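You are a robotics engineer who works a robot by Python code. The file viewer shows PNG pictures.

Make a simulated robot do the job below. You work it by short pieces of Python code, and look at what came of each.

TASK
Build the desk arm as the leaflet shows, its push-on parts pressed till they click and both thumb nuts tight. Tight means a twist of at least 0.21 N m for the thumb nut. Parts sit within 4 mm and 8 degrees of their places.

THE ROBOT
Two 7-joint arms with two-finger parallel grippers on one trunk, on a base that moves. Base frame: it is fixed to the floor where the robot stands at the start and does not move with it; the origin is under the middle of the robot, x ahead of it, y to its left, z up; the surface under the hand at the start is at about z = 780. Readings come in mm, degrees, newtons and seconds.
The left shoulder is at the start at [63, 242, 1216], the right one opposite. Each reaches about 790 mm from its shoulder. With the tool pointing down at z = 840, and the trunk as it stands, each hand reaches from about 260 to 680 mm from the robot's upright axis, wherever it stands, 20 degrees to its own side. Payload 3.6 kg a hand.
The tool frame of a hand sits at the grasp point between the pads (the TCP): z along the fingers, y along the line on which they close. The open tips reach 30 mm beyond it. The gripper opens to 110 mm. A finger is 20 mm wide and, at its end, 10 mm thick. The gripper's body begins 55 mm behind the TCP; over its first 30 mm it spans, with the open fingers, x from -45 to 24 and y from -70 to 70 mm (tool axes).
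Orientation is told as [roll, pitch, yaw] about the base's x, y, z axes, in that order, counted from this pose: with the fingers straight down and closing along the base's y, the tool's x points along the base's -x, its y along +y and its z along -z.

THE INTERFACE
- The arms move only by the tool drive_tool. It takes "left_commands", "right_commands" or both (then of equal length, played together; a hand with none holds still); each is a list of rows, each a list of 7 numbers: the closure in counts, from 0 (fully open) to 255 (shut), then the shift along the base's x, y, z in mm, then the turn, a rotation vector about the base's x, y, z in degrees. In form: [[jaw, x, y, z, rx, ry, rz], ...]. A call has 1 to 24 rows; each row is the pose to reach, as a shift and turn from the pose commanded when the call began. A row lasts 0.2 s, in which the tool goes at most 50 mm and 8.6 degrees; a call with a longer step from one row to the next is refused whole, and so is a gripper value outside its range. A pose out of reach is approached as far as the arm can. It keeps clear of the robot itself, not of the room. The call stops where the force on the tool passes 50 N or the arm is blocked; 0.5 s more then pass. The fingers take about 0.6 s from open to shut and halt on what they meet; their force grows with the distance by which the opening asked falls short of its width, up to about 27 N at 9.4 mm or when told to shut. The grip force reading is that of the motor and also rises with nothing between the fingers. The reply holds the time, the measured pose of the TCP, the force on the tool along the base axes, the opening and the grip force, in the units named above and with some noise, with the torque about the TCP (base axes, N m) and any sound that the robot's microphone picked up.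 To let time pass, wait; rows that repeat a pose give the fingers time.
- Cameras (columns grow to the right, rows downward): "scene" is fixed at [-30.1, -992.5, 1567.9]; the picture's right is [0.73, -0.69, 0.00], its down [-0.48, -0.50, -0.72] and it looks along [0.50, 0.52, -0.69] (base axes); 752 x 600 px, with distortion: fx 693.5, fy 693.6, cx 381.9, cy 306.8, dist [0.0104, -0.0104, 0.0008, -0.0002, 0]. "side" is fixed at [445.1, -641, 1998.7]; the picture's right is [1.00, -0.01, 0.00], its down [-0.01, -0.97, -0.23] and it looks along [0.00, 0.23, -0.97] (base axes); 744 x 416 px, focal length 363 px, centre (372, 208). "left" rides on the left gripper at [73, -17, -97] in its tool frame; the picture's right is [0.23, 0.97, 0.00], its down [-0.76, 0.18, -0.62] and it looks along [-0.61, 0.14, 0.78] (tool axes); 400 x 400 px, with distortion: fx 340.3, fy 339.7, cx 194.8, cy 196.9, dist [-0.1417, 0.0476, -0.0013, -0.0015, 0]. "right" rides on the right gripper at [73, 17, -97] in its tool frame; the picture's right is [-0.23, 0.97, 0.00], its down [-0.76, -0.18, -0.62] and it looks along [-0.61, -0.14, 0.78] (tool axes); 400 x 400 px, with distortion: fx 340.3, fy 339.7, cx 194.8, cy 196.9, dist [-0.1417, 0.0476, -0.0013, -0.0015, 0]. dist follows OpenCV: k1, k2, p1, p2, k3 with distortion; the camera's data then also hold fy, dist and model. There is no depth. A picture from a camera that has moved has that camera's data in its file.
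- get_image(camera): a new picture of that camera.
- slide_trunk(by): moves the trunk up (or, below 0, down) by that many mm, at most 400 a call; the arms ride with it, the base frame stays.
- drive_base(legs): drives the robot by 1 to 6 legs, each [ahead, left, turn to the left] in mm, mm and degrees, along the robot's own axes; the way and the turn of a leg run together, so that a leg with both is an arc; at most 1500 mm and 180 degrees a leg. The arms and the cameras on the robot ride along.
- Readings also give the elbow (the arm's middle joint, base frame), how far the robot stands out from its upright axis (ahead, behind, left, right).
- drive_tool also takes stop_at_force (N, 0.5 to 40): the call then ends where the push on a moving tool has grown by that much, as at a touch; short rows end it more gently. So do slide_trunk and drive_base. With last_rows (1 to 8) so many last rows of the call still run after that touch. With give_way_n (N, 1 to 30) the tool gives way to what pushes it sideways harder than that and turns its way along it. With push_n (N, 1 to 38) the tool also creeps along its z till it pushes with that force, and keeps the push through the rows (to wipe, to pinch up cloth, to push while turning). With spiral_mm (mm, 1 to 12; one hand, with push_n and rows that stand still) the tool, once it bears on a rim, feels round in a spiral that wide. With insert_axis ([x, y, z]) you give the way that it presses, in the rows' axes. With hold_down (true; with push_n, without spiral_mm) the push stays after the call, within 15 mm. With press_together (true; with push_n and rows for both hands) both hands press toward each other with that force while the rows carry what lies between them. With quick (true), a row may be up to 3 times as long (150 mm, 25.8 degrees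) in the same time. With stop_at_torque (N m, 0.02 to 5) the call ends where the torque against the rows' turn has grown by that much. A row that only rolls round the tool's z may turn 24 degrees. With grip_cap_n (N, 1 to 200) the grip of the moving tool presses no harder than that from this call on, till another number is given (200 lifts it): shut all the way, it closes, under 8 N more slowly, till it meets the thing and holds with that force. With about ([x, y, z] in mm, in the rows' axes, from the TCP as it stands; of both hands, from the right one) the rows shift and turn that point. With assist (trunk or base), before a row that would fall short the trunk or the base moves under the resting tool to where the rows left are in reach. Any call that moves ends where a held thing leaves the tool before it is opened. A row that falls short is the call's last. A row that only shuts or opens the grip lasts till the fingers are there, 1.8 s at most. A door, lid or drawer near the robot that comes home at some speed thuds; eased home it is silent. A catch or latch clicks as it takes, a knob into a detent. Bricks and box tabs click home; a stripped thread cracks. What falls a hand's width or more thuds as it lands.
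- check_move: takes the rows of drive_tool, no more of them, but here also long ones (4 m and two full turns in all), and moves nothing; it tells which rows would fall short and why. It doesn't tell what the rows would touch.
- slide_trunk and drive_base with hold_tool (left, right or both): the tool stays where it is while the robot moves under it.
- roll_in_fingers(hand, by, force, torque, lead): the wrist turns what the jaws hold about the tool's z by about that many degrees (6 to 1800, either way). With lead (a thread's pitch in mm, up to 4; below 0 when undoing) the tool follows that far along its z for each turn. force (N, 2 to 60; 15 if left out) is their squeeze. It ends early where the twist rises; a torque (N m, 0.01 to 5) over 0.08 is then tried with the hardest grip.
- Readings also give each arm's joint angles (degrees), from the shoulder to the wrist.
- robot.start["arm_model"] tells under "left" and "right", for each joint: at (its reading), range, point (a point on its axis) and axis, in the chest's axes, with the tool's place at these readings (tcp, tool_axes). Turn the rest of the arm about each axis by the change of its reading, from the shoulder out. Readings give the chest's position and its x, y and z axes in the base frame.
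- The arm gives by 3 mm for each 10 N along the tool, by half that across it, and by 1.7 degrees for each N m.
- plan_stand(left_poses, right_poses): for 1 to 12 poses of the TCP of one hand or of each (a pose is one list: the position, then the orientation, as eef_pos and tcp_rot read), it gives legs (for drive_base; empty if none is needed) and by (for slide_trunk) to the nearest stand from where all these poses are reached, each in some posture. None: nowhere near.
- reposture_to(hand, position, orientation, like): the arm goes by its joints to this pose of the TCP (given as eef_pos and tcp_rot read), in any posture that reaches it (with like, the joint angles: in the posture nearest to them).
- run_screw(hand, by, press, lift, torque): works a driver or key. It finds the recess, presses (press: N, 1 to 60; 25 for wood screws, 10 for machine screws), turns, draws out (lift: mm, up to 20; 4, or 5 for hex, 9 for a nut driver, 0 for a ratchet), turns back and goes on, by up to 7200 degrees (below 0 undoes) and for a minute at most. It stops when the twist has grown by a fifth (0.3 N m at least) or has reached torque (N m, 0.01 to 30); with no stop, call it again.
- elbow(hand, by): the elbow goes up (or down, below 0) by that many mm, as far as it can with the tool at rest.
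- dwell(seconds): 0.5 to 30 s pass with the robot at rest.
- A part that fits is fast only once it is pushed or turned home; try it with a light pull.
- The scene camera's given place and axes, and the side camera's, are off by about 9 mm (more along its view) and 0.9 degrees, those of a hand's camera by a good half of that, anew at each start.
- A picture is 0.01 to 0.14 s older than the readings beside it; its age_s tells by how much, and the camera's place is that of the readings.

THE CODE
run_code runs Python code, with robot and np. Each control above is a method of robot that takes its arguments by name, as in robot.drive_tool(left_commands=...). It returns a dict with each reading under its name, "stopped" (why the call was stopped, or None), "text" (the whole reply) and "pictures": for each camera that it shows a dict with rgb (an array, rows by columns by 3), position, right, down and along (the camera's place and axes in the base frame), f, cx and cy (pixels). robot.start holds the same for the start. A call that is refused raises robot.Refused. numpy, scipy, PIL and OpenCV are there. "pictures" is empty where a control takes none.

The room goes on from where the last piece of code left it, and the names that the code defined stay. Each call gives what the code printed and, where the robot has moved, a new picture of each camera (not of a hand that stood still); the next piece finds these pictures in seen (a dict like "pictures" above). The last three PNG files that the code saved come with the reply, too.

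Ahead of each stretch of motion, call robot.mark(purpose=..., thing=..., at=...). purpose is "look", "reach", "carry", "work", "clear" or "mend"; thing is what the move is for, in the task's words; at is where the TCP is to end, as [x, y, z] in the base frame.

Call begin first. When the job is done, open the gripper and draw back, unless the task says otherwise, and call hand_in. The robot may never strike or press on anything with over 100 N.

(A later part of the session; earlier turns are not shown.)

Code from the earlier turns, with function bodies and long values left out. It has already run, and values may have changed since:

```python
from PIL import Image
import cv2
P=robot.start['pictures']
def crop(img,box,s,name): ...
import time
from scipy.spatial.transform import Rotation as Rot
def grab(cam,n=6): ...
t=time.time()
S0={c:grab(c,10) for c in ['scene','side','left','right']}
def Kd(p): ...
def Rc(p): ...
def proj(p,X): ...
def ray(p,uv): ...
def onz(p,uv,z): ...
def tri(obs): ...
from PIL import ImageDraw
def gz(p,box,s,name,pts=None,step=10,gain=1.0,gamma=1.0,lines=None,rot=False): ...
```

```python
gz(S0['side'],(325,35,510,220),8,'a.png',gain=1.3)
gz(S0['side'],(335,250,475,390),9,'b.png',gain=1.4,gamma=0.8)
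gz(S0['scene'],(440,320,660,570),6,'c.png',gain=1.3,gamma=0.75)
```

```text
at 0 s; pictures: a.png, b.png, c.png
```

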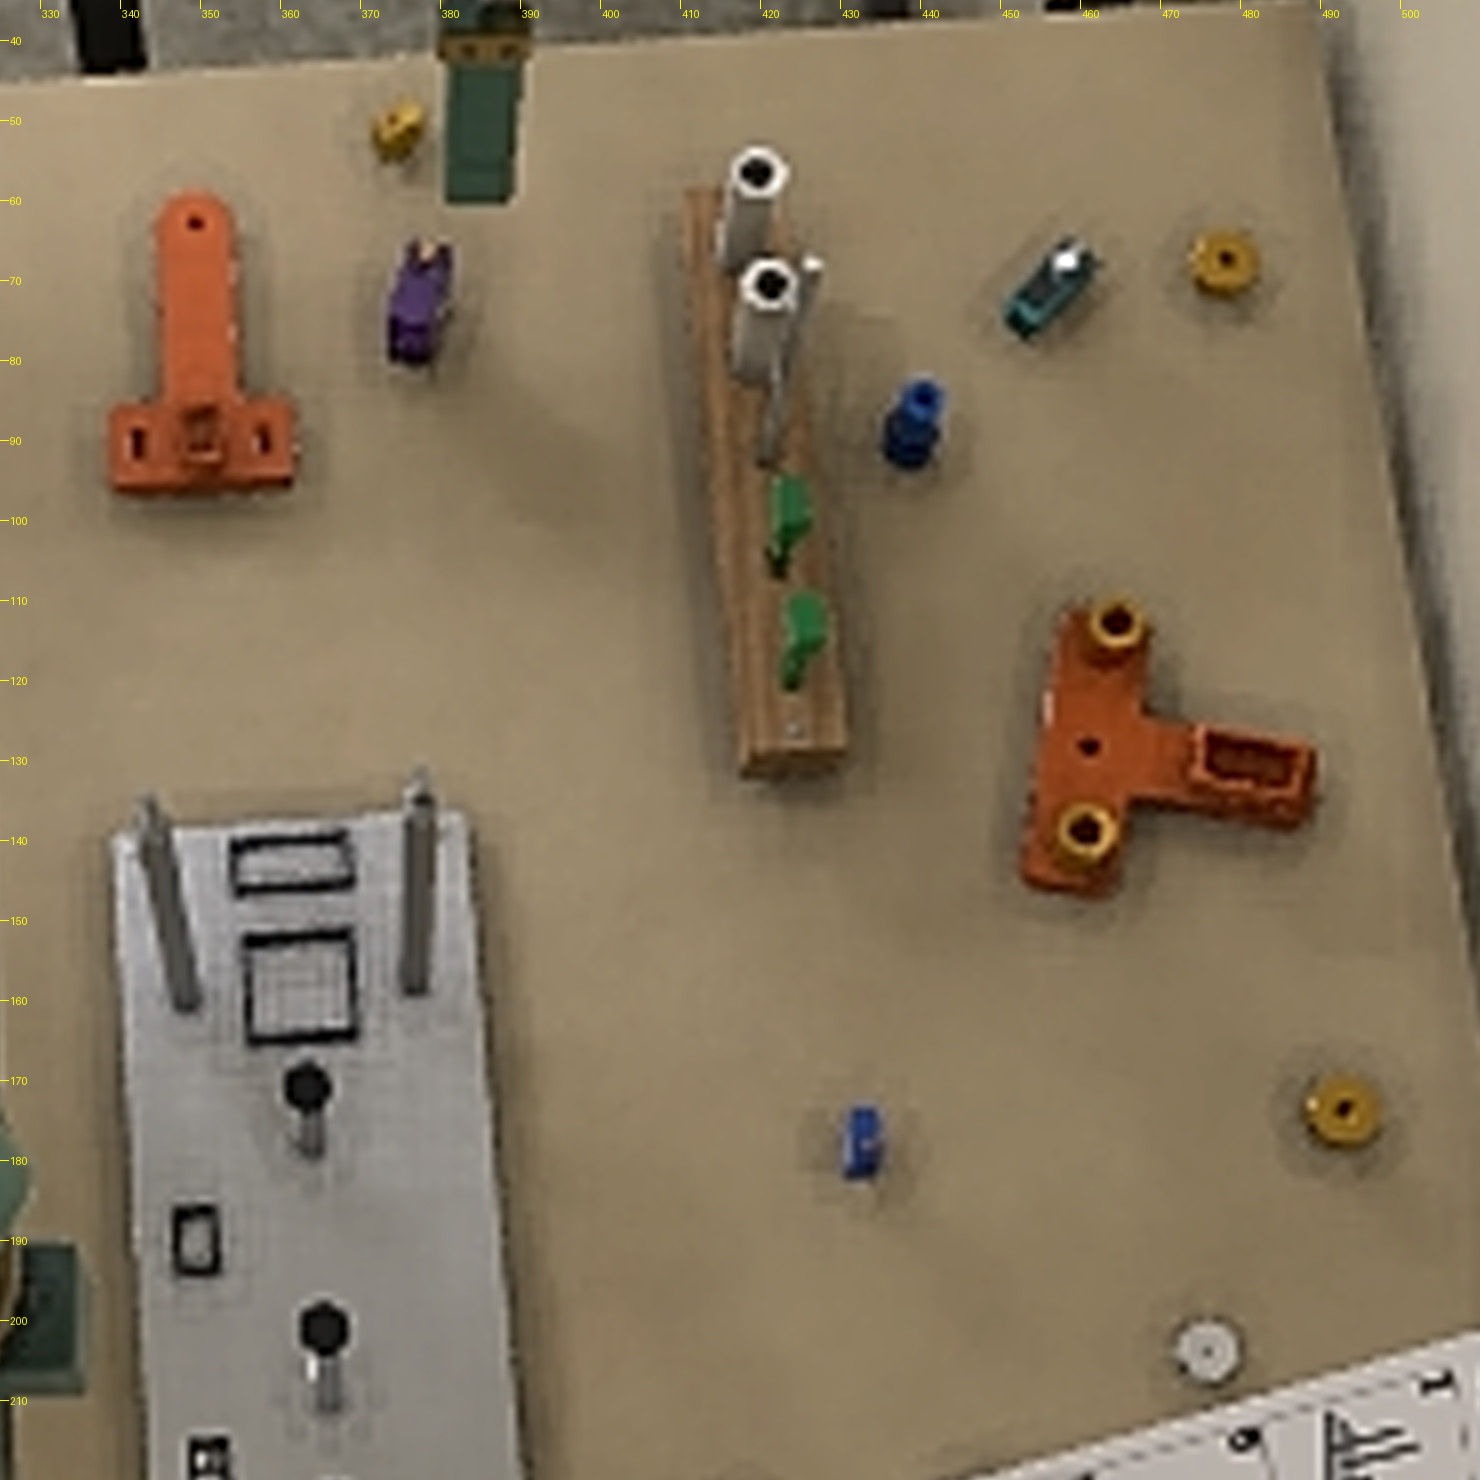

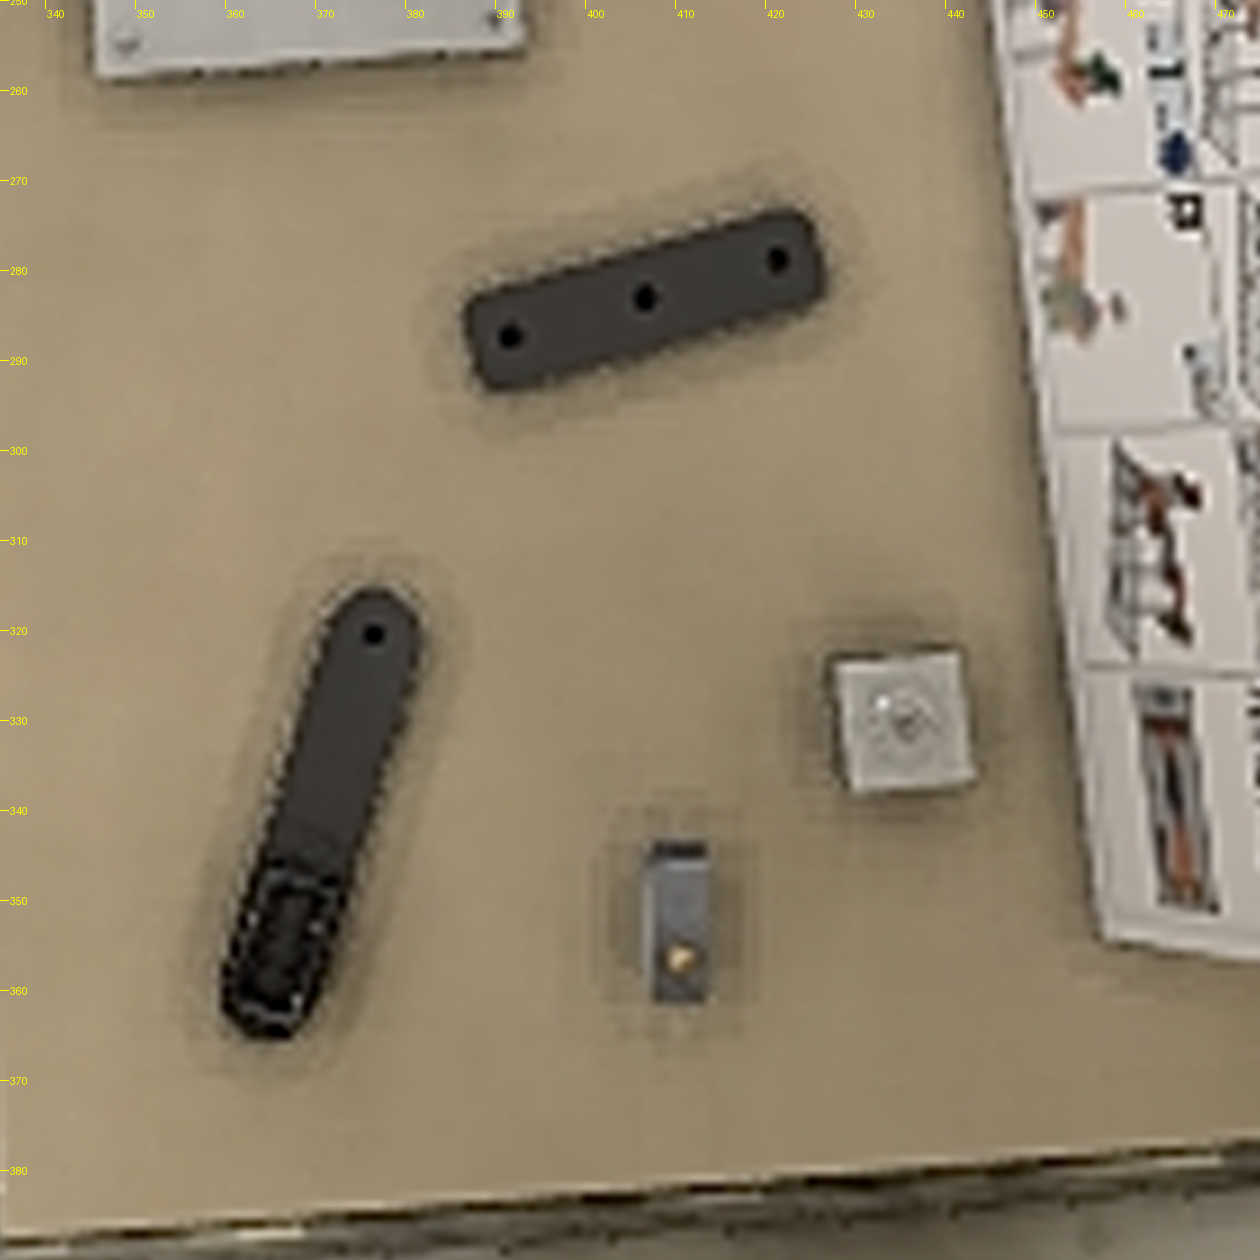

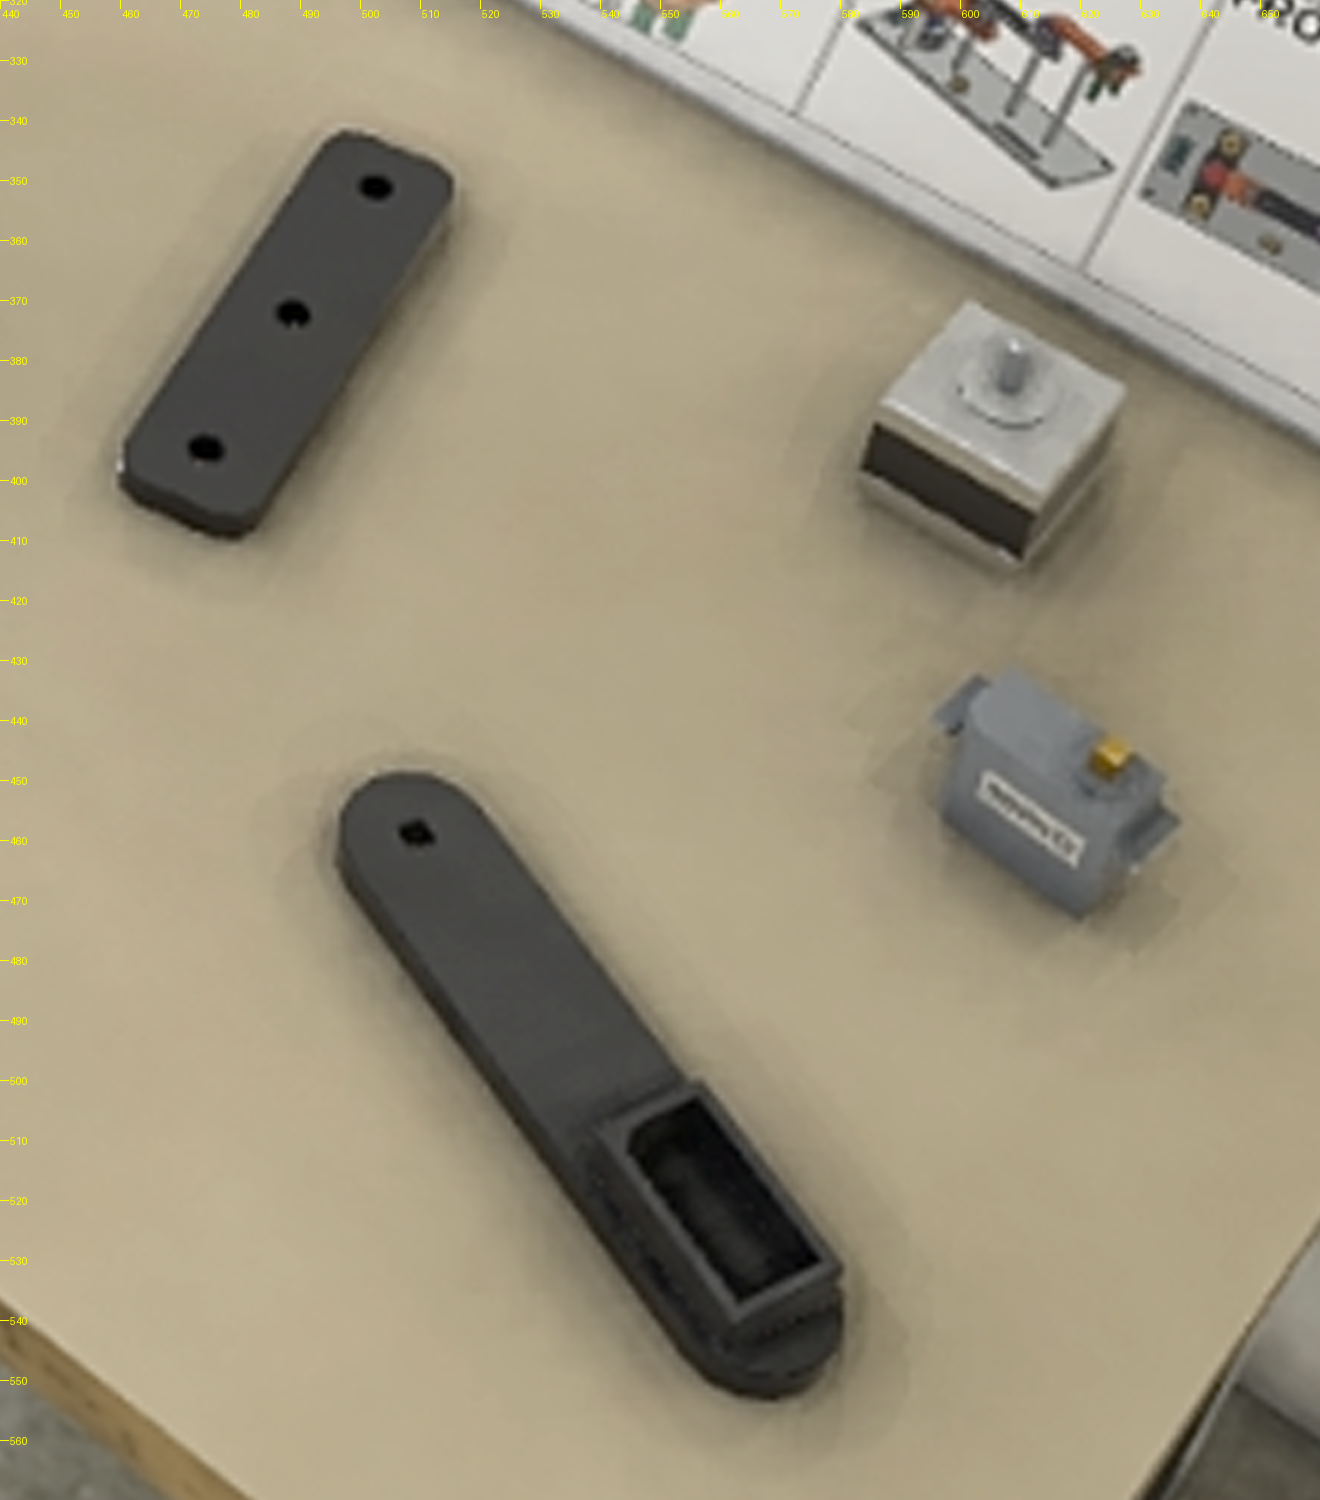

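```python
gz(S0['left'],(0,0,400,240),4,'a.png',gain=1.2)
gz(S0['right'],(0,0,400,260),4,'b.png',gain=1.4,gamma=0.8)
gz(S0['scene'],(400,160,500,330),7,'c.png',gain=1.2)
```

```text
at 0 s; pictures: a.png, b.png, c.png
```

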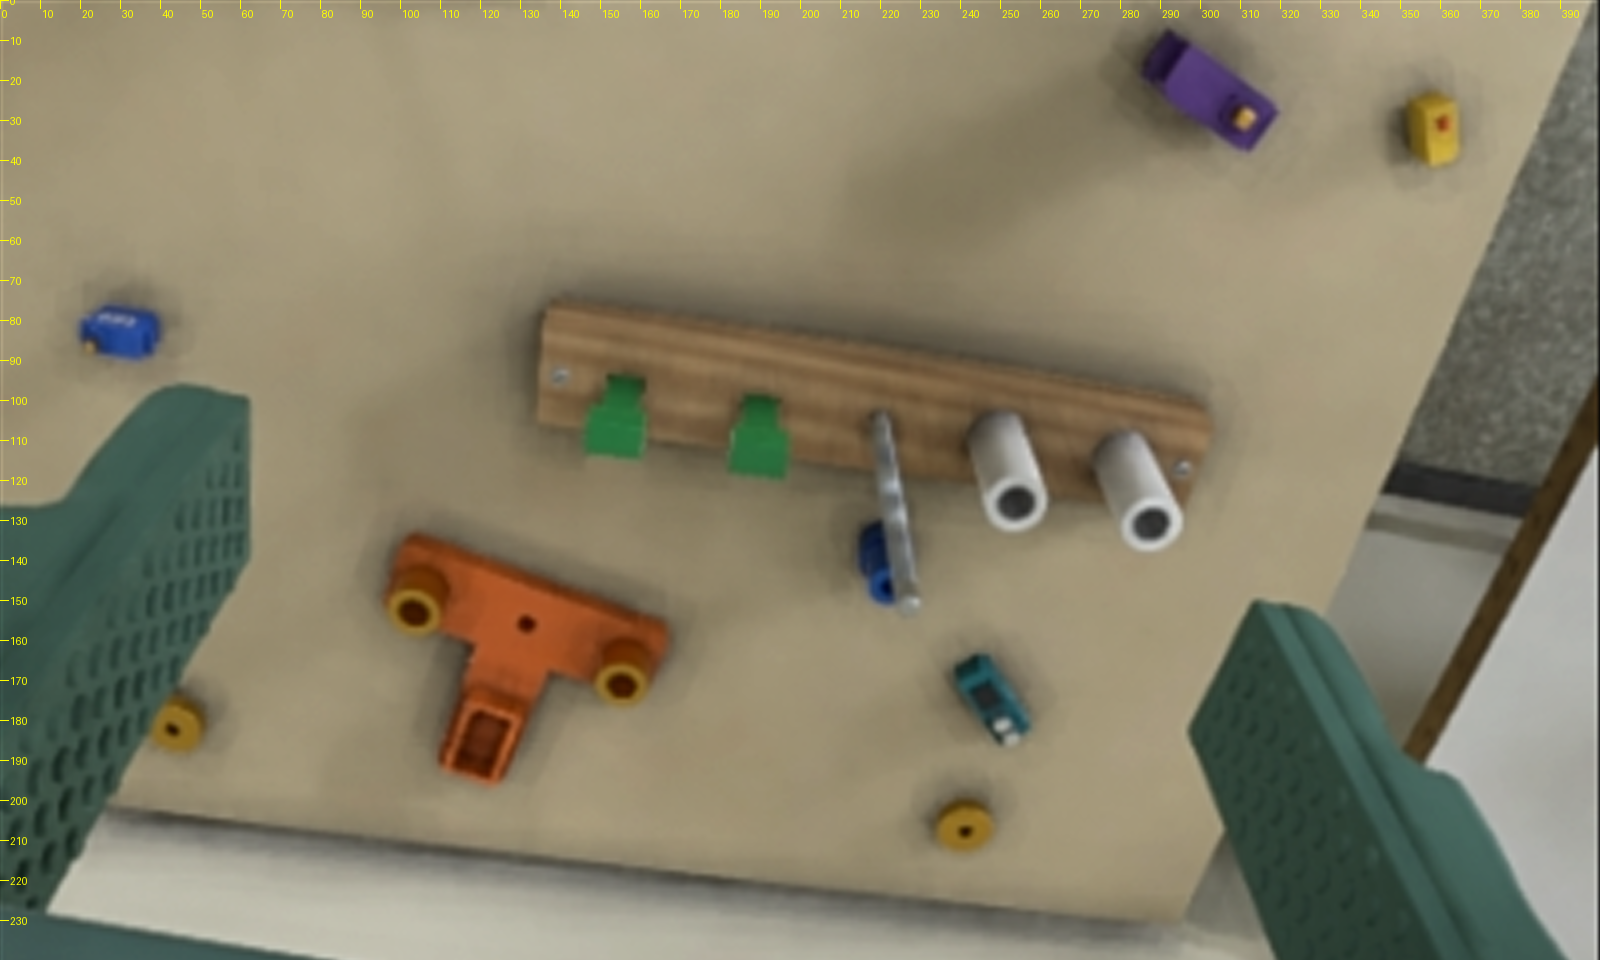

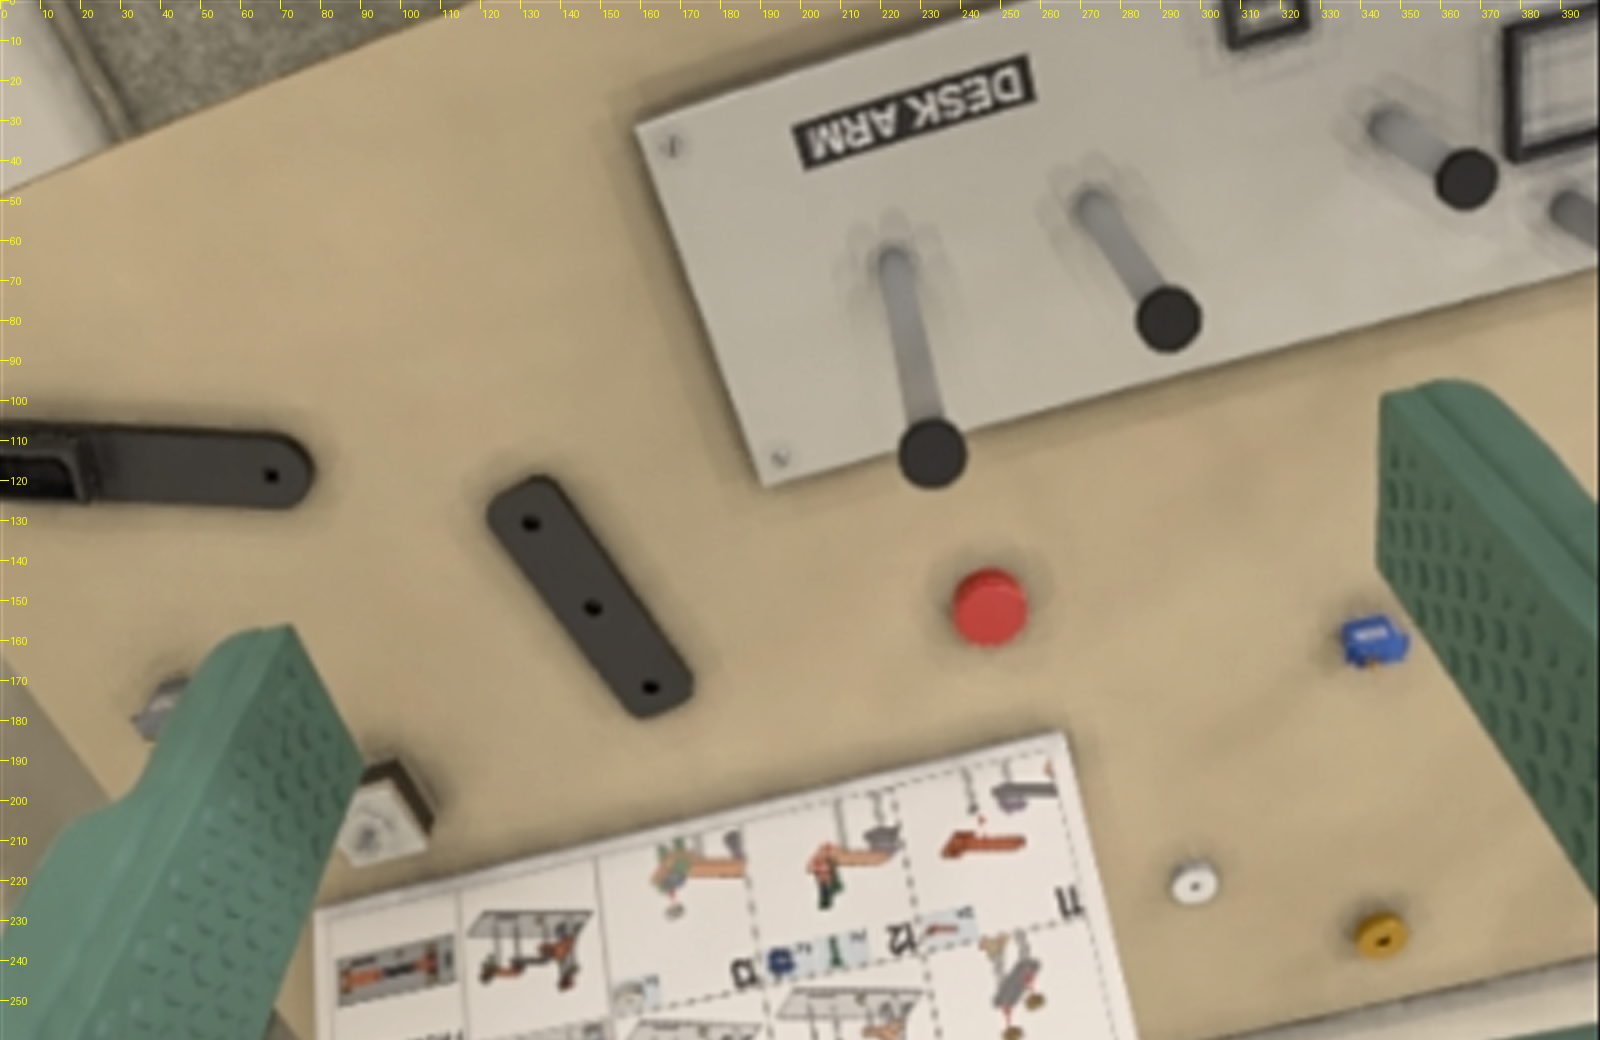

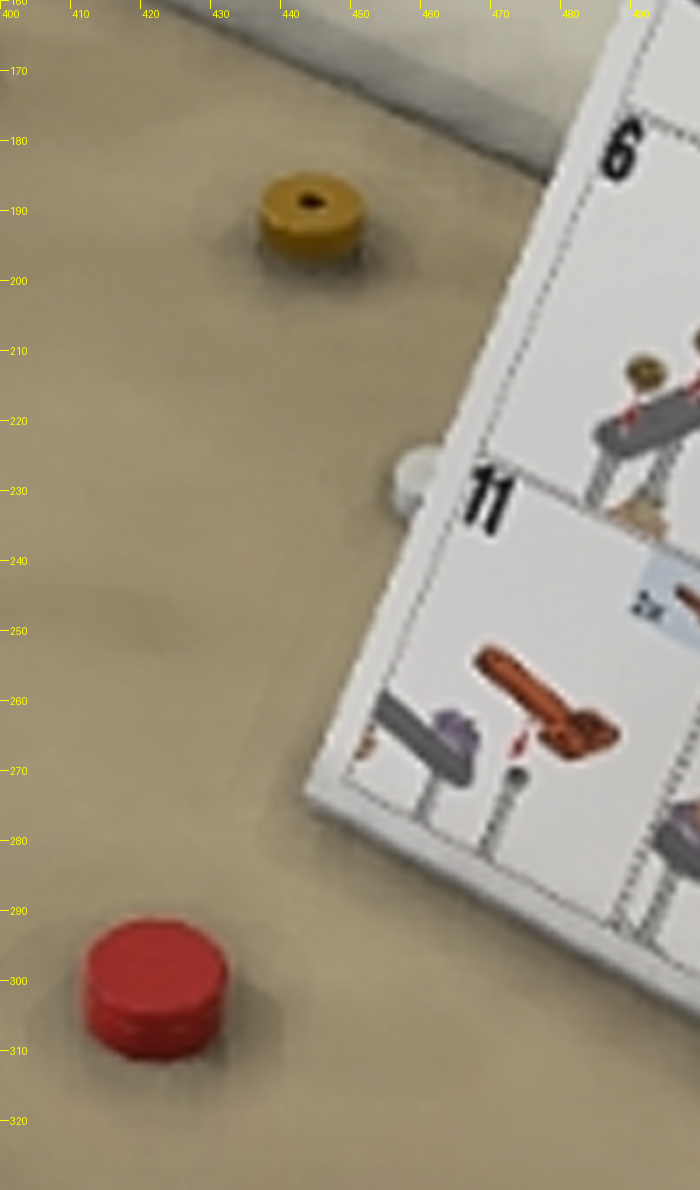

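```python
from scipy.optimize import least_squares
np.set_printoptions(suppress=True,precision=2,linewidth=160)
R0=np.diag([-1.,1,-1])
def Rtool(rpy): return Rot.from_euler('xyz',rpy,degrees=True).as_matrix()@R0
def rpy_of(R): return Rot.from_matrix(R@R0.T).as_euler('xyz',degrees=True)
V={}  # views
for c in S0: V[c+'0']=dict(S0[c],cam=c)
OBS={}
OBS['scene0']=dict(sNL=(183.0,280.8),sFL=(245.2,244.4),sFR=(414.8,353.6),sNR=(353.4,405.2),cNR=(354,414.4),cFR=(424.4,353.8),cNL=(174.4,281.8),cFL=(245,240),
 p1=(262.2,261.2),p2=(309.8,267.4),p3=(348.2,265),rAt=(192.6,184.4),rAb=(216.2,294.4),rBt=(245.6,158),lFL=(300.6,350),lNL=(292.4,355.8),lFR=(342.6,380.2),lNR=(334.8,386.6),
 red=(422.2,298),bluesp=(375.4,230.2),rkR=(297.6,193.8),rkL=(211.8,146.2),carH=(349.6,175.2),carR=(362.2,177.2),carL=(336.8,154.8),sp1=(215.8,125.6),sp2=(233,134.8),coup=(273.4,147.6),
 ydot=(134,168.6),pursp=(160.4,172.2),faH=(104.8,200),faN=(121.8,230.8),faF=(149.4,217.2),nutR=(444.4,188.9),tp1=(474.3,394.7),tp2=(488.8,372.2),tp3=(502.7,351.2),uaH=(509.3,458.8),grsp=(625.3,444.5),mot=(609,377.5))
OBS['side0']=dict(sNR=(349.1,255.1),sFR=(389.8,252.2),cNR=(345.8,258.4),cFR=(393.3,255.2),cNL=(338.9,139.1),cFL=(383,136.3),p1=(363.4,170.8),p2=(365.6,201.1),p3=(367.1,223.9),
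 rAt=(343.6,135),rBt=(377.4,131.7),rAb=(348.2,160.3),red=(418.2,229),rkR=(424.4,126.1),carH=(461.1,128.3),carR=(460.8,138.9),carL=(464.6,112.6),sp1=(419.8,56.5),sp2=(421.3,70.5),coup=(440.5,84.5),
 lead=(426.6,67.9),nutL=(478.4,67.3),nutR=(493,173.5),horn=(475.9,203.9),faH=(349.5,62.8),faN=(342.3,90.3),faF=(358,89.6),pursp=(378.6,66.1),ydot=(374.1,50),bluesp=(433.6,177.6),
 tp1=(391.7,287.3),tp2=(406.7,283),tp3=(421.4,278.8),uaH=(376.6,320.4),grsp=(410.7,356.6),mot=(435.7,330.2))
OBS['left0']=dict(bluesp=(22.3,86.8),rkR=(140,94),rkL=(295.5,117),sp2=(254,125.8),sp1=(287.8,131),lead=(227.5,151),coup=(221.5,146.8),carH=(131.8,156),carR=(103.5,153),carL=(155.5,171.3),nutR=(43,182.5),nutL=(241.3,207.8),pursp=(311.3,29.3),ydot=(360.5,30.8))
OBS['right0']=dict(sNR=(168.3,36.5),sFR=(195.3,114.5),cNR=(158.8,31.8),cFR=(191,121.8),lNR=(198,31.5),lFR=(201,42.8),lNL=(257,13.5),lFL=(259.3,25.3),p1=(366.8,45),p2=(292.3,80),p3=(233.3,113.8),
 tp1=(132.8,130.8),tp2=(148.3,151.8),tp3=(162.8,171.8),uaH=(67.8,119),red=(247.5,153.3),horn=(298.8,221.5),nutR=(345.8,235.3),bluesp=(343.3,166.5))
CAL={c:np.zeros(6) for c in ['scene','side','left','right']}
def cor(p,cal=None,cam=None):
    c=CAL[cam or p['cam']] if cal is None else cal
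    R=Rc(p); q=dict(p)
    q['position']=np.array(p['position'])+c[:3]@R
    R2=Rot.from_rotvec(np.radians(c[3:])).as_matrix().T@R
    q['right'],q['down'],q['along']=R2
    return q
st=robot.start
for h in ['left','right']:
    T=np.array(st[h+'_eef_pos']);R=Rtool(st[h+'_tcp_rot'])
    pts=[T+R@np.array([x,y,30]) for y in (-55,55) for x in (10,-10)]
    print(h,proj(S0[h],pts))
    print((np.array(S0[h]['position'])-T)@R, Rc(S0[h])@R)
PT={}
SAMEZ=[['sNL','sFL','sFR','sNR'],['cNR','cFR','cNL','cFL','lFL','lNL','lFR','lNR','rAb'],['tp1','tp2','tp3'],['faH','faN','faF'],['rkR','rkL'],['sp1','sp2'],['carR','carL'],['nutL','nutR'],['rAt','rBt']]
def BA(extra=None,verbose=True):
    cams=list(CAL); names=sorted({n for o in OBS.values() for n in o})
    for n in names:
        if n not in PT:
            ob=[(cor(V[v]),np.array(o[n])) for v,o in OBS.items() if n in o]
            PT[n]=tri(ob)[0] if len(ob)>1 else onz(ob[0][0],ob[0][1],788)[0]
    hv=[v for v in OBS if V[v]['cam'] in('left','right')]
    x0=np.r_[np.concatenate([CAL[c] for c in cams]),np.zeros(6*len(hv)),np.concatenate([PT[n] for n in names])]
    o2=24+6*len(hv)
    def f(x,rep=False):
        cal={c:x[6*i:6*i+6] for i,c in enumerate(cams)}; dv={v:x[24+6*i:30+6*i] for i,v in enumerate(hv)}
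        P={n:x[o2+3*i:o2+3*i+3] for i,n in enumerate(names)}
        r=[]
        for v,o in OBS.items():
            p=cor(V[v],cal[V[v]['cam']]+dv.get(v,0))
            e=proj(p,[P[n] for n in o])-np.array(list(o.values()))
            if rep: print(v,'rms %.2f'%np.sqrt((e**2).mean()),{n:tuple(q.round(1).tolist()) for n,q in zip(o,e) if np.abs(q).max()>0.9})
            r.append(e.ravel()/(0.3 if V[v]['cam'] in('scene','side') else 0.5))
        for c in cams:
            s=[6,6,9,.6,.6,.6] if c in('scene','side') else [3,3,4,.35,.35,.35]
            r.append(cal[c]/s)
        for v in hv: r.append(dv[v]/[.3,.3,.3,.06,.06,.06])
        for g in SAMEZ:
            z=np.array([P[n][2] for n in g if n in P]); r.append((z-z.mean())/0.3)
        if extra: r.append(extra(P,cal))
        return np.concatenate(r)
    s=least_squares(f,x0,loss='soft_l1',f_scale=2,x_scale='jac')
    for i,c in enumerate(cams): CAL[c]=s.x[6*i:6*i+6]
    for i,n in enumerate(names): PT[n]=s.x[o2+3*i:o2+3*i+3]
    if verbose:
        f(s.x,True); print(CAL)
    return s
s=BA()
for n in PT: print(n,PT[n].round(1))
```

```text
left [[ 64.07 103.27]
 [ 63.85 145.65]
 [318.68 156.28]
 [300.61 191.08]]
[ 73.43 -15.97 -96.7 ] [[ 0.23  0.97  0.  ]
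 [-0.76  0.18 -0.62]
 [-0.61  0.14  0.78]]
right [[ 68.1  155.83]
 [ 86.45 190.57]
 [321.36 102.69]
 [322.   144.9 ]]
[ 73.23  17.23 -97.26] [[-0.23  0.97 -0.  ]
 [-0.76 -0.18 -0.62]
 [-0.61 -0.14  0.78]]
scene0 rms 0.08 {}
side0 rms 0.16 {}
left0 rms 0.14 {}
right0 rms 0.17 {}
{'scene': array([-0.91,  6.06,  3.82,  0.49,  0.18,  0.18]), 'side': array([-2.22, -7.43, 13.65, -0.67, -0.36, -0.38]), 'left': array([ 2.57,  2.25, -5.67, -0.35,  0.09,  0.28]), 'right': array([-4.03,  1.16,  5.46, -0.04, -0.19, -0.09])}
bluesp [ 646.1 -267.2  815.4]
cFL [ 475.5 -107.6  795.9]
cFR [ 506.6 -523.   795.9]
cNL [ 322.7 -119.3  795.9]
cNR [ 353.2 -534.4  795.9]
carH [753.2 -77.9 795.2]
carL [762.5 -29.3 817.3]
carR [ 743.6 -126.9  817.3]
coup [681.4  75.1 823. ]
faF [387.9  74.9 794.1]
faH [355.  184.4 794. ]
faN [330.1  72.3 794. ]
grsp [ 552.9 -828.6  830.3]
horn [ 788.  -351.7  793.6]
lFL [ 376.9 -388.2  795.9]
lFR [ 383.1 -477.1  795.9]
lNL [ 360.3 -389.1  795.9]
lNR [ 366.8 -478.3  795.9]
lead [612.4  54.  956.3]
mot [ 630.1 -753.5  835.3]
nutL [827.9 160.6 798.4]
nutR [ 851.8 -246.9  798.4]
p1 [ 410.9 -260.9  874.2]
p2 [ 419.  -373.1  924.8]
p3 [ 424.7 -451.3  973. ]
pursp [461.9 147.2 826.7]
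rAb [ 355.4 -195.2  796. ]
rAt [ 356.6 -195.  1007.7]
rBt [ 454.3 -187.1 1007.5]
red [ 590.  -437.8  800. ]
rkL [602.  184.  811.9]
rkR [621.4 -77.4 811.9]
sFL [ 467.3 -119.5  796.7]
sFR [ 495.6 -513.2  796.7]
sNL [ 334.2 -128.5  796.7]
sNR [ 363.  -522.6  796.8]
sp1 [604.8 156.8 869.1]
sp2 [608.6 102.4 869.1]
tp1 [ 501.  -626.1  794.7]
tp2 [ 548.8 -612.9  794.6]
tp3 [ 596.7 -600.   794.6]
uaH [ 451.6 -728.4  795.5]
ydot [445.7 230.1 804.4]
at 0 s; pictures: none, as the robot has not moved
```

```python
sc=cor(V['scene0']); sd=cor(V['side0'])
print('table', onz(sd,[(319.5,46),(490,35),(335.5,388),(543.5,371)],786))
def ps(h,*poses):
    try:
        r=robot.plan_stand(**{h+'_poses':[list(map(float,p)) for p in poses]})
        print(h,poses,'->',r['text'] if r else r)
    except Exception as e: print('ERR',e)
ps('left',[828,161,812,0,0,0])
ps('right',[852,-247,812,0,0,0])
ps('left',[760,140,812,0,0,0])
ps('left',[753,-78,812,0,0,0])
ps('right',[630,-753,812,0,0,0])
ps('right',[553,-828,812,0,0,0])
ps('right',[553,-828,812,0,0,0],[852,-247,812,0,0,0],[405,-191,1050,0,0,0])
r=robot.plan_stand(left_poses=[[828,161,812,0,0,0],[446,230,812,0,0,0],[425,-500,1000,0,0,0]],right_poses=[[553,-828,812,0,0,0],[852,-247,812,0,0,0],[405,-191,1050,0,0,0]]);print(r)
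r=robot.check_move(left_commands=[[0,354,187,-420,0,0,0]]);print(r)
```

```text
table [[ 240.88  261.36  786.  ]
 [ 884.85  305.71  786.  ]
 [ 325.64 -926.33  786.  ]
 [ 964.36 -878.13  786.  ]]
left ([828, 161, 812, 0, 0, 0],) -> legs: [[150.0, -75.0, 0.0], [0.0, 0.0, -60.0]]
by: -100.0
right ([852, -247, 812, 0, 0, 0],) -> legs: [[150.0, -75.0, 0.0], [0.0, 0.0, 60.0]]
by: -100.0
left ([760, 140, 812, 0, 0, 0],) -> legs: [[150.0, -75.0, 0.0], [0.0, 0.0, -15.0]]
by: -100.0
left ([753, -78, 812, 0, 0, 0],) -> legs: [[150.0, -225.0, 0.0], [0.0, 0.0, -30.0]]
by: 0.0
right ([630, -753, 812, 0, 0, 0],) -> legs: [[150.0, -300.0, 0.0], [0.0, 0.0, 15.0]]
by: 0.0
right ([553, -828, 812, 0, 0, 0],) -> legs: [[150.0, -375.0, 0.0]]
by: 0.0
right ([553, -828, 812, 0, 0, 0], [852, -247, 812, 0, 0, 0], [405, -191, 1050, 0, 0, 0]) -> legs: [[150.0, -375.0, 0.0], [0.0, 0.0, 60.0]]
by: -100.0
{'stopped': None, 'text': 'legs: None\nby: None', 'legs': None, 'by': None, 'pictures': {}}
{'stopped': None, 'text': 'left hand would fall short: row 1 (row 1: the arm is stretched; short by 313.0 mm and 0.0 degrees; no clear posture reaches the last pose from here; it does with the base 100.0 mm ahead and 0.0 to the left and the trunk moved by -300.0; with assist the robot looks for a place from which the rows are in reach)', 'left hand would fall short': 'row 1 (row 1: the arm is stretched; short by 313.0 mm and 0.0 degrees; no clear posture reaches the last pose from here; it does with the base 100.0 mm ahead and 0.0 to the left and the trunk moved by -300.0; with assist the robot looks for a place from which the rows are in reach)', 'pictures': {}}
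at 0 s; pictures: scene, side
```

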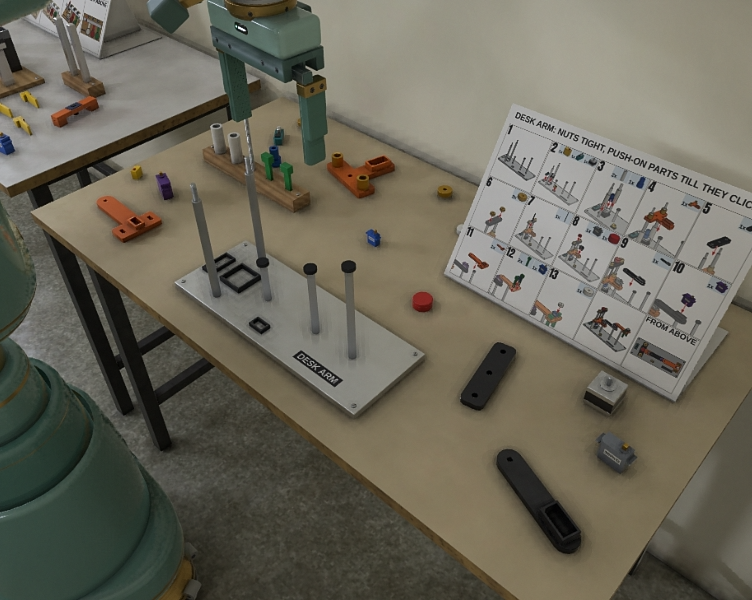

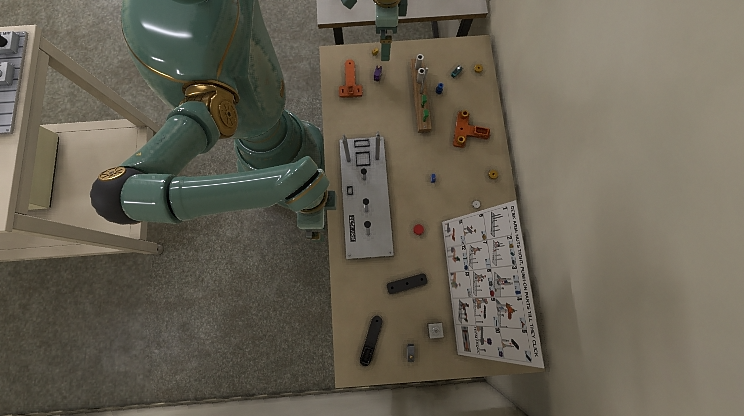

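```python
L0=np.array(st['left_eef_pos'])
def cm(x,y,z,rv=(0,0,0)):
    r=robot.check_move(left_commands=[[0,*(np.array([x,y,z])-L0).tolist(),*rv]])
    return r['text'][:330]
for x in [500,550,600,650,700,730,760,790,820]:
    print(x,cm(x,242,812))
for z in [600,700,900,1000]:
  for x in [700,760,820]:
    print(x,z,cm(x,242,z))
```

```text
500 every row is in reach
550 every row is in reach
600 every row is in reach
650 left hand would fall short: row 1 (row 1: the arm is stretched; short by 37.0 mm and 0.0 degrees; the last pose is in reach with the trunk moved by -150.0 mm; with assist the robot looks for a place from which the rows are in reach)
700 left hand would fall short: row 1 (row 1: the arm is stretched; short by 118.0 mm and 0.0 degrees; the last pose is in reach with the trunk moved by -200.0 mm; with assist the robot looks for a place from which the rows are in reach)
730 left hand would fall short: row 1 (row 1: the arm is stretched; short by 165.0 mm and 0.0 degrees; the last pose is in reach with the trunk moved by -300.0 mm; with assist the robot looks for a place from which the rows are in reach)
760 left hand would fall short: row 1 (row 1: the arm is stretched; short by 209.0 mm and 0.0 degrees; the last pose is in reach with the trunk moved by -250.0 mm; with assist the robot looks for a place from which the rows are in reach)
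790 left hand would fall short: row 1 (row 1: the arm is stretched; short by 252.0 mm and 0.0 degrees; no clear posture reaches the last pose from here; it does with the base 100.0 mm ahead and 0.0 to the left and the trunk moved by -300.0; with assist the robot looks for a place from which the rows are in reach)
820 left hand would fall short: row 1 (row 1: the arm is stretched; short by 293.0 mm and 0.0 degrees; no clear posture reaches the last pose from here; it does with the base 100.0 mm ahead and 0.0 to the left and the trunk moved by -300.0; with assist the robot looks for a place from which the rows are in reach)
700 600 left hand would fall short: row 1 (row 1: the arm is stretched; short by 250.0 mm and 0.0 degrees; the last pose is in reach with the trunk moved by -300.0 mm; with assist the robot looks for a place from which the rows are in reach)
760 600 left hand would fall short: row 1 (row 1: the arm is stretched; short by 324.0 mm and 0.0 degrees; the last pose is in reach with the trunk moved by -300.0 mm; with assist the robot looks for a place from which the rows are in reach)
820 600 left hand would fall short: row 1 (row 1: the arm is stretched; short by 395.0 mm and 0.0 degrees; no clear posture reaches the last pose from here; it does with the base 100.0 mm ahead and 0.0 to the left and the trunk moved by -300.0; with assist the robot looks for a place from which the rows are in reach)
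700 700 left hand would fall short: row 1 (row 1: the arm is stretched; short by 181.0 mm and 0.0 degrees; the last pose is in reach with the trunk moved by -250.0 mm; with assist the robot looks for a place from which the rows are in reach)
760 700 left hand would fall short: row 1 (row 1: the arm is stretched; short by 264.0 mm and 0.0 degrees; the last pose is in reach with the trunk moved by -250.0 mm; with assist the robot looks for a place from which the rows are in reach)
820 700 left hand would fall short: row 1 (row 1: the arm is stretched; short by 342.0 mm and 0.0 degrees; no clear posture reaches the last pose from here; it does with the base 100.0 mm ahead and 0.0 to the left and the trunk moved by -300.0; with assist the robot looks for a place from which the rows are in reach)
700 900 left hand would fall short: row 1 (row 1: the arm is stretched; short by 84.0 mm and 0.0 degrees; the last pose is in reach with the trunk moved by -100.0 mm; with assist the robot looks for a place from which the rows are in reach)
760 900 left hand would fall short: row 1 (row 1: the arm is stretched; short by 181.0 mm and 0.0 degrees; the last pose is in reach with the trunk moved by -300.0 mm; with assist the robot looks for a place from which the rows are in reach)
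820 900 left hand would fall short: row 1 (row 1: the arm is stretched; short by 271.0 mm and 0.0 degrees; no clear posture reaches the last pose from here; it does with the base 200.0 mm ahead and 0.0 to the left and the trunk moved by -150.0; with assist the robot looks for a place from which the rows are in reach)
700 1000 left hand would fall short: row 1 (row 1: the arm is stretched; short by 65.0 mm and 0.0 degrees; the last pose is in reach with the trunk moved by -150.0 mm; with assist the robot looks for a place from which the rows are in reach)
760 1000 left hand would fall short: row 1 (row 1: the arm is stretched; short by 167.0 mm and 0.0 degrees; no clear posture reaches the last pose from here; it does with the base 100.0 mm ahead and 0.0 to the left and the trunk moved by -150.0; with assist the robot looks for a place from which the rows are in reach)
820 1000 left hand would fall short: row 1 (row 1: the arm is stretched; short by 255.0 mm and 0.0 degrees; no clear posture reaches the last pose from here; it does with the base 200.0 mm ahead and 0.0 to the left; with assist the robot looks for a place from which the rows are in reach)
at 0 s; pictures: scene, side
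```

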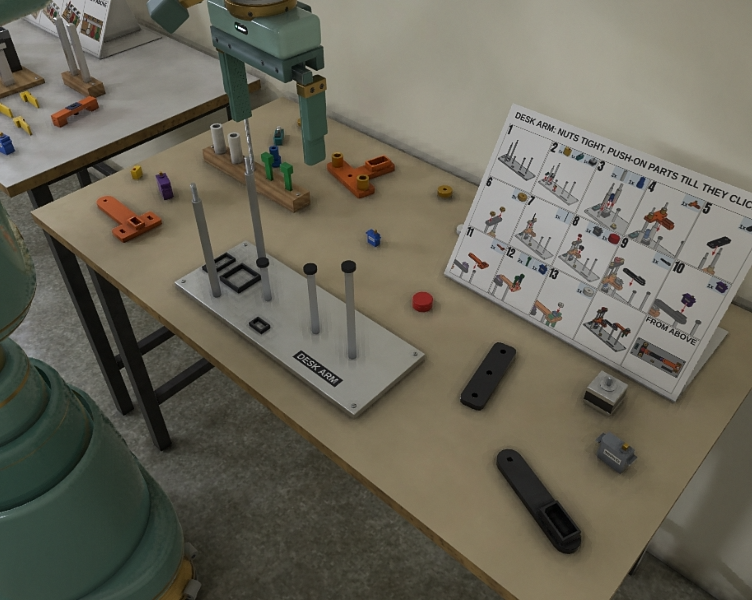

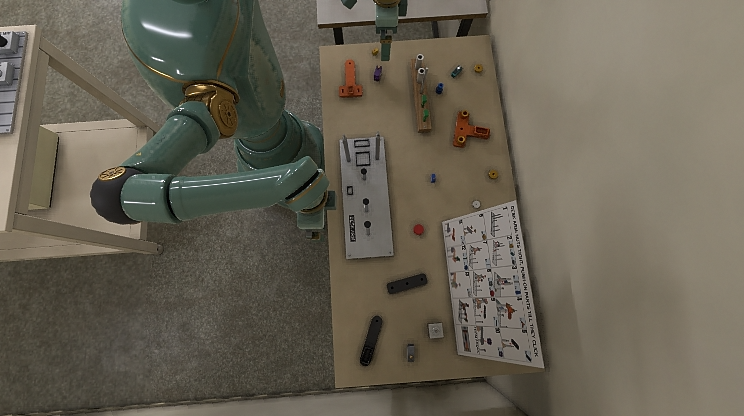

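```python
def circ(c,r,n=40): 
    a=np.linspace(0,2*np.pi,n); return np.c_[c[0]+r*np.cos(a),c[1]+r*np.sin(a),np.full(n,c[2])]
gz(sd,(60,0,420,260),4,'a.png',gain=1.5,gamma=.8,step=20,lines=[proj(sd,circ((0,0,z),r)) for z,r in [(50,270),(780,120)]],pts=proj(sd,[st['left_elbow'],st['right_elbow'],[63,-242,1216],st['chest position'],st['right_eef_pos'],st['left_eef_pos']]))
T=np.array(st['right_eef_pos']);R=Rtool(st['right_tcp_rot'])
def box(T,R,x,y,z):
    c=np.array([[a,b,d] for a in x for b in y for d in z])@R.T+T
    return [c[[i,j]] for i in range(8) for j in range(i) if bin(i^j).count('1')==1]
gz(sc,(130,0,360,180),6,'b.png',gain=1.3,gamma=.8,lines=[proj(sc,l) for l in box(T,R,(-45,24),(-70,70),(-55,-85))+box(T,R,(-10,10),(-55,-65),(30,0))+box(T,R,(-10,10),(55,65),(30,0))],pts=proj(sc,[S0['right']['position'],T]))
gz(sc,(0,150,300,600),3,'c.png',gain=1.5,gamma=.8,step=20,lines=[proj(sc,circ((0,0,z),r)) for z,r in [(50,270),(400,200),(780,120)]])
```

```text
at 0 s; pictures: a.png, b.png, c.png
```

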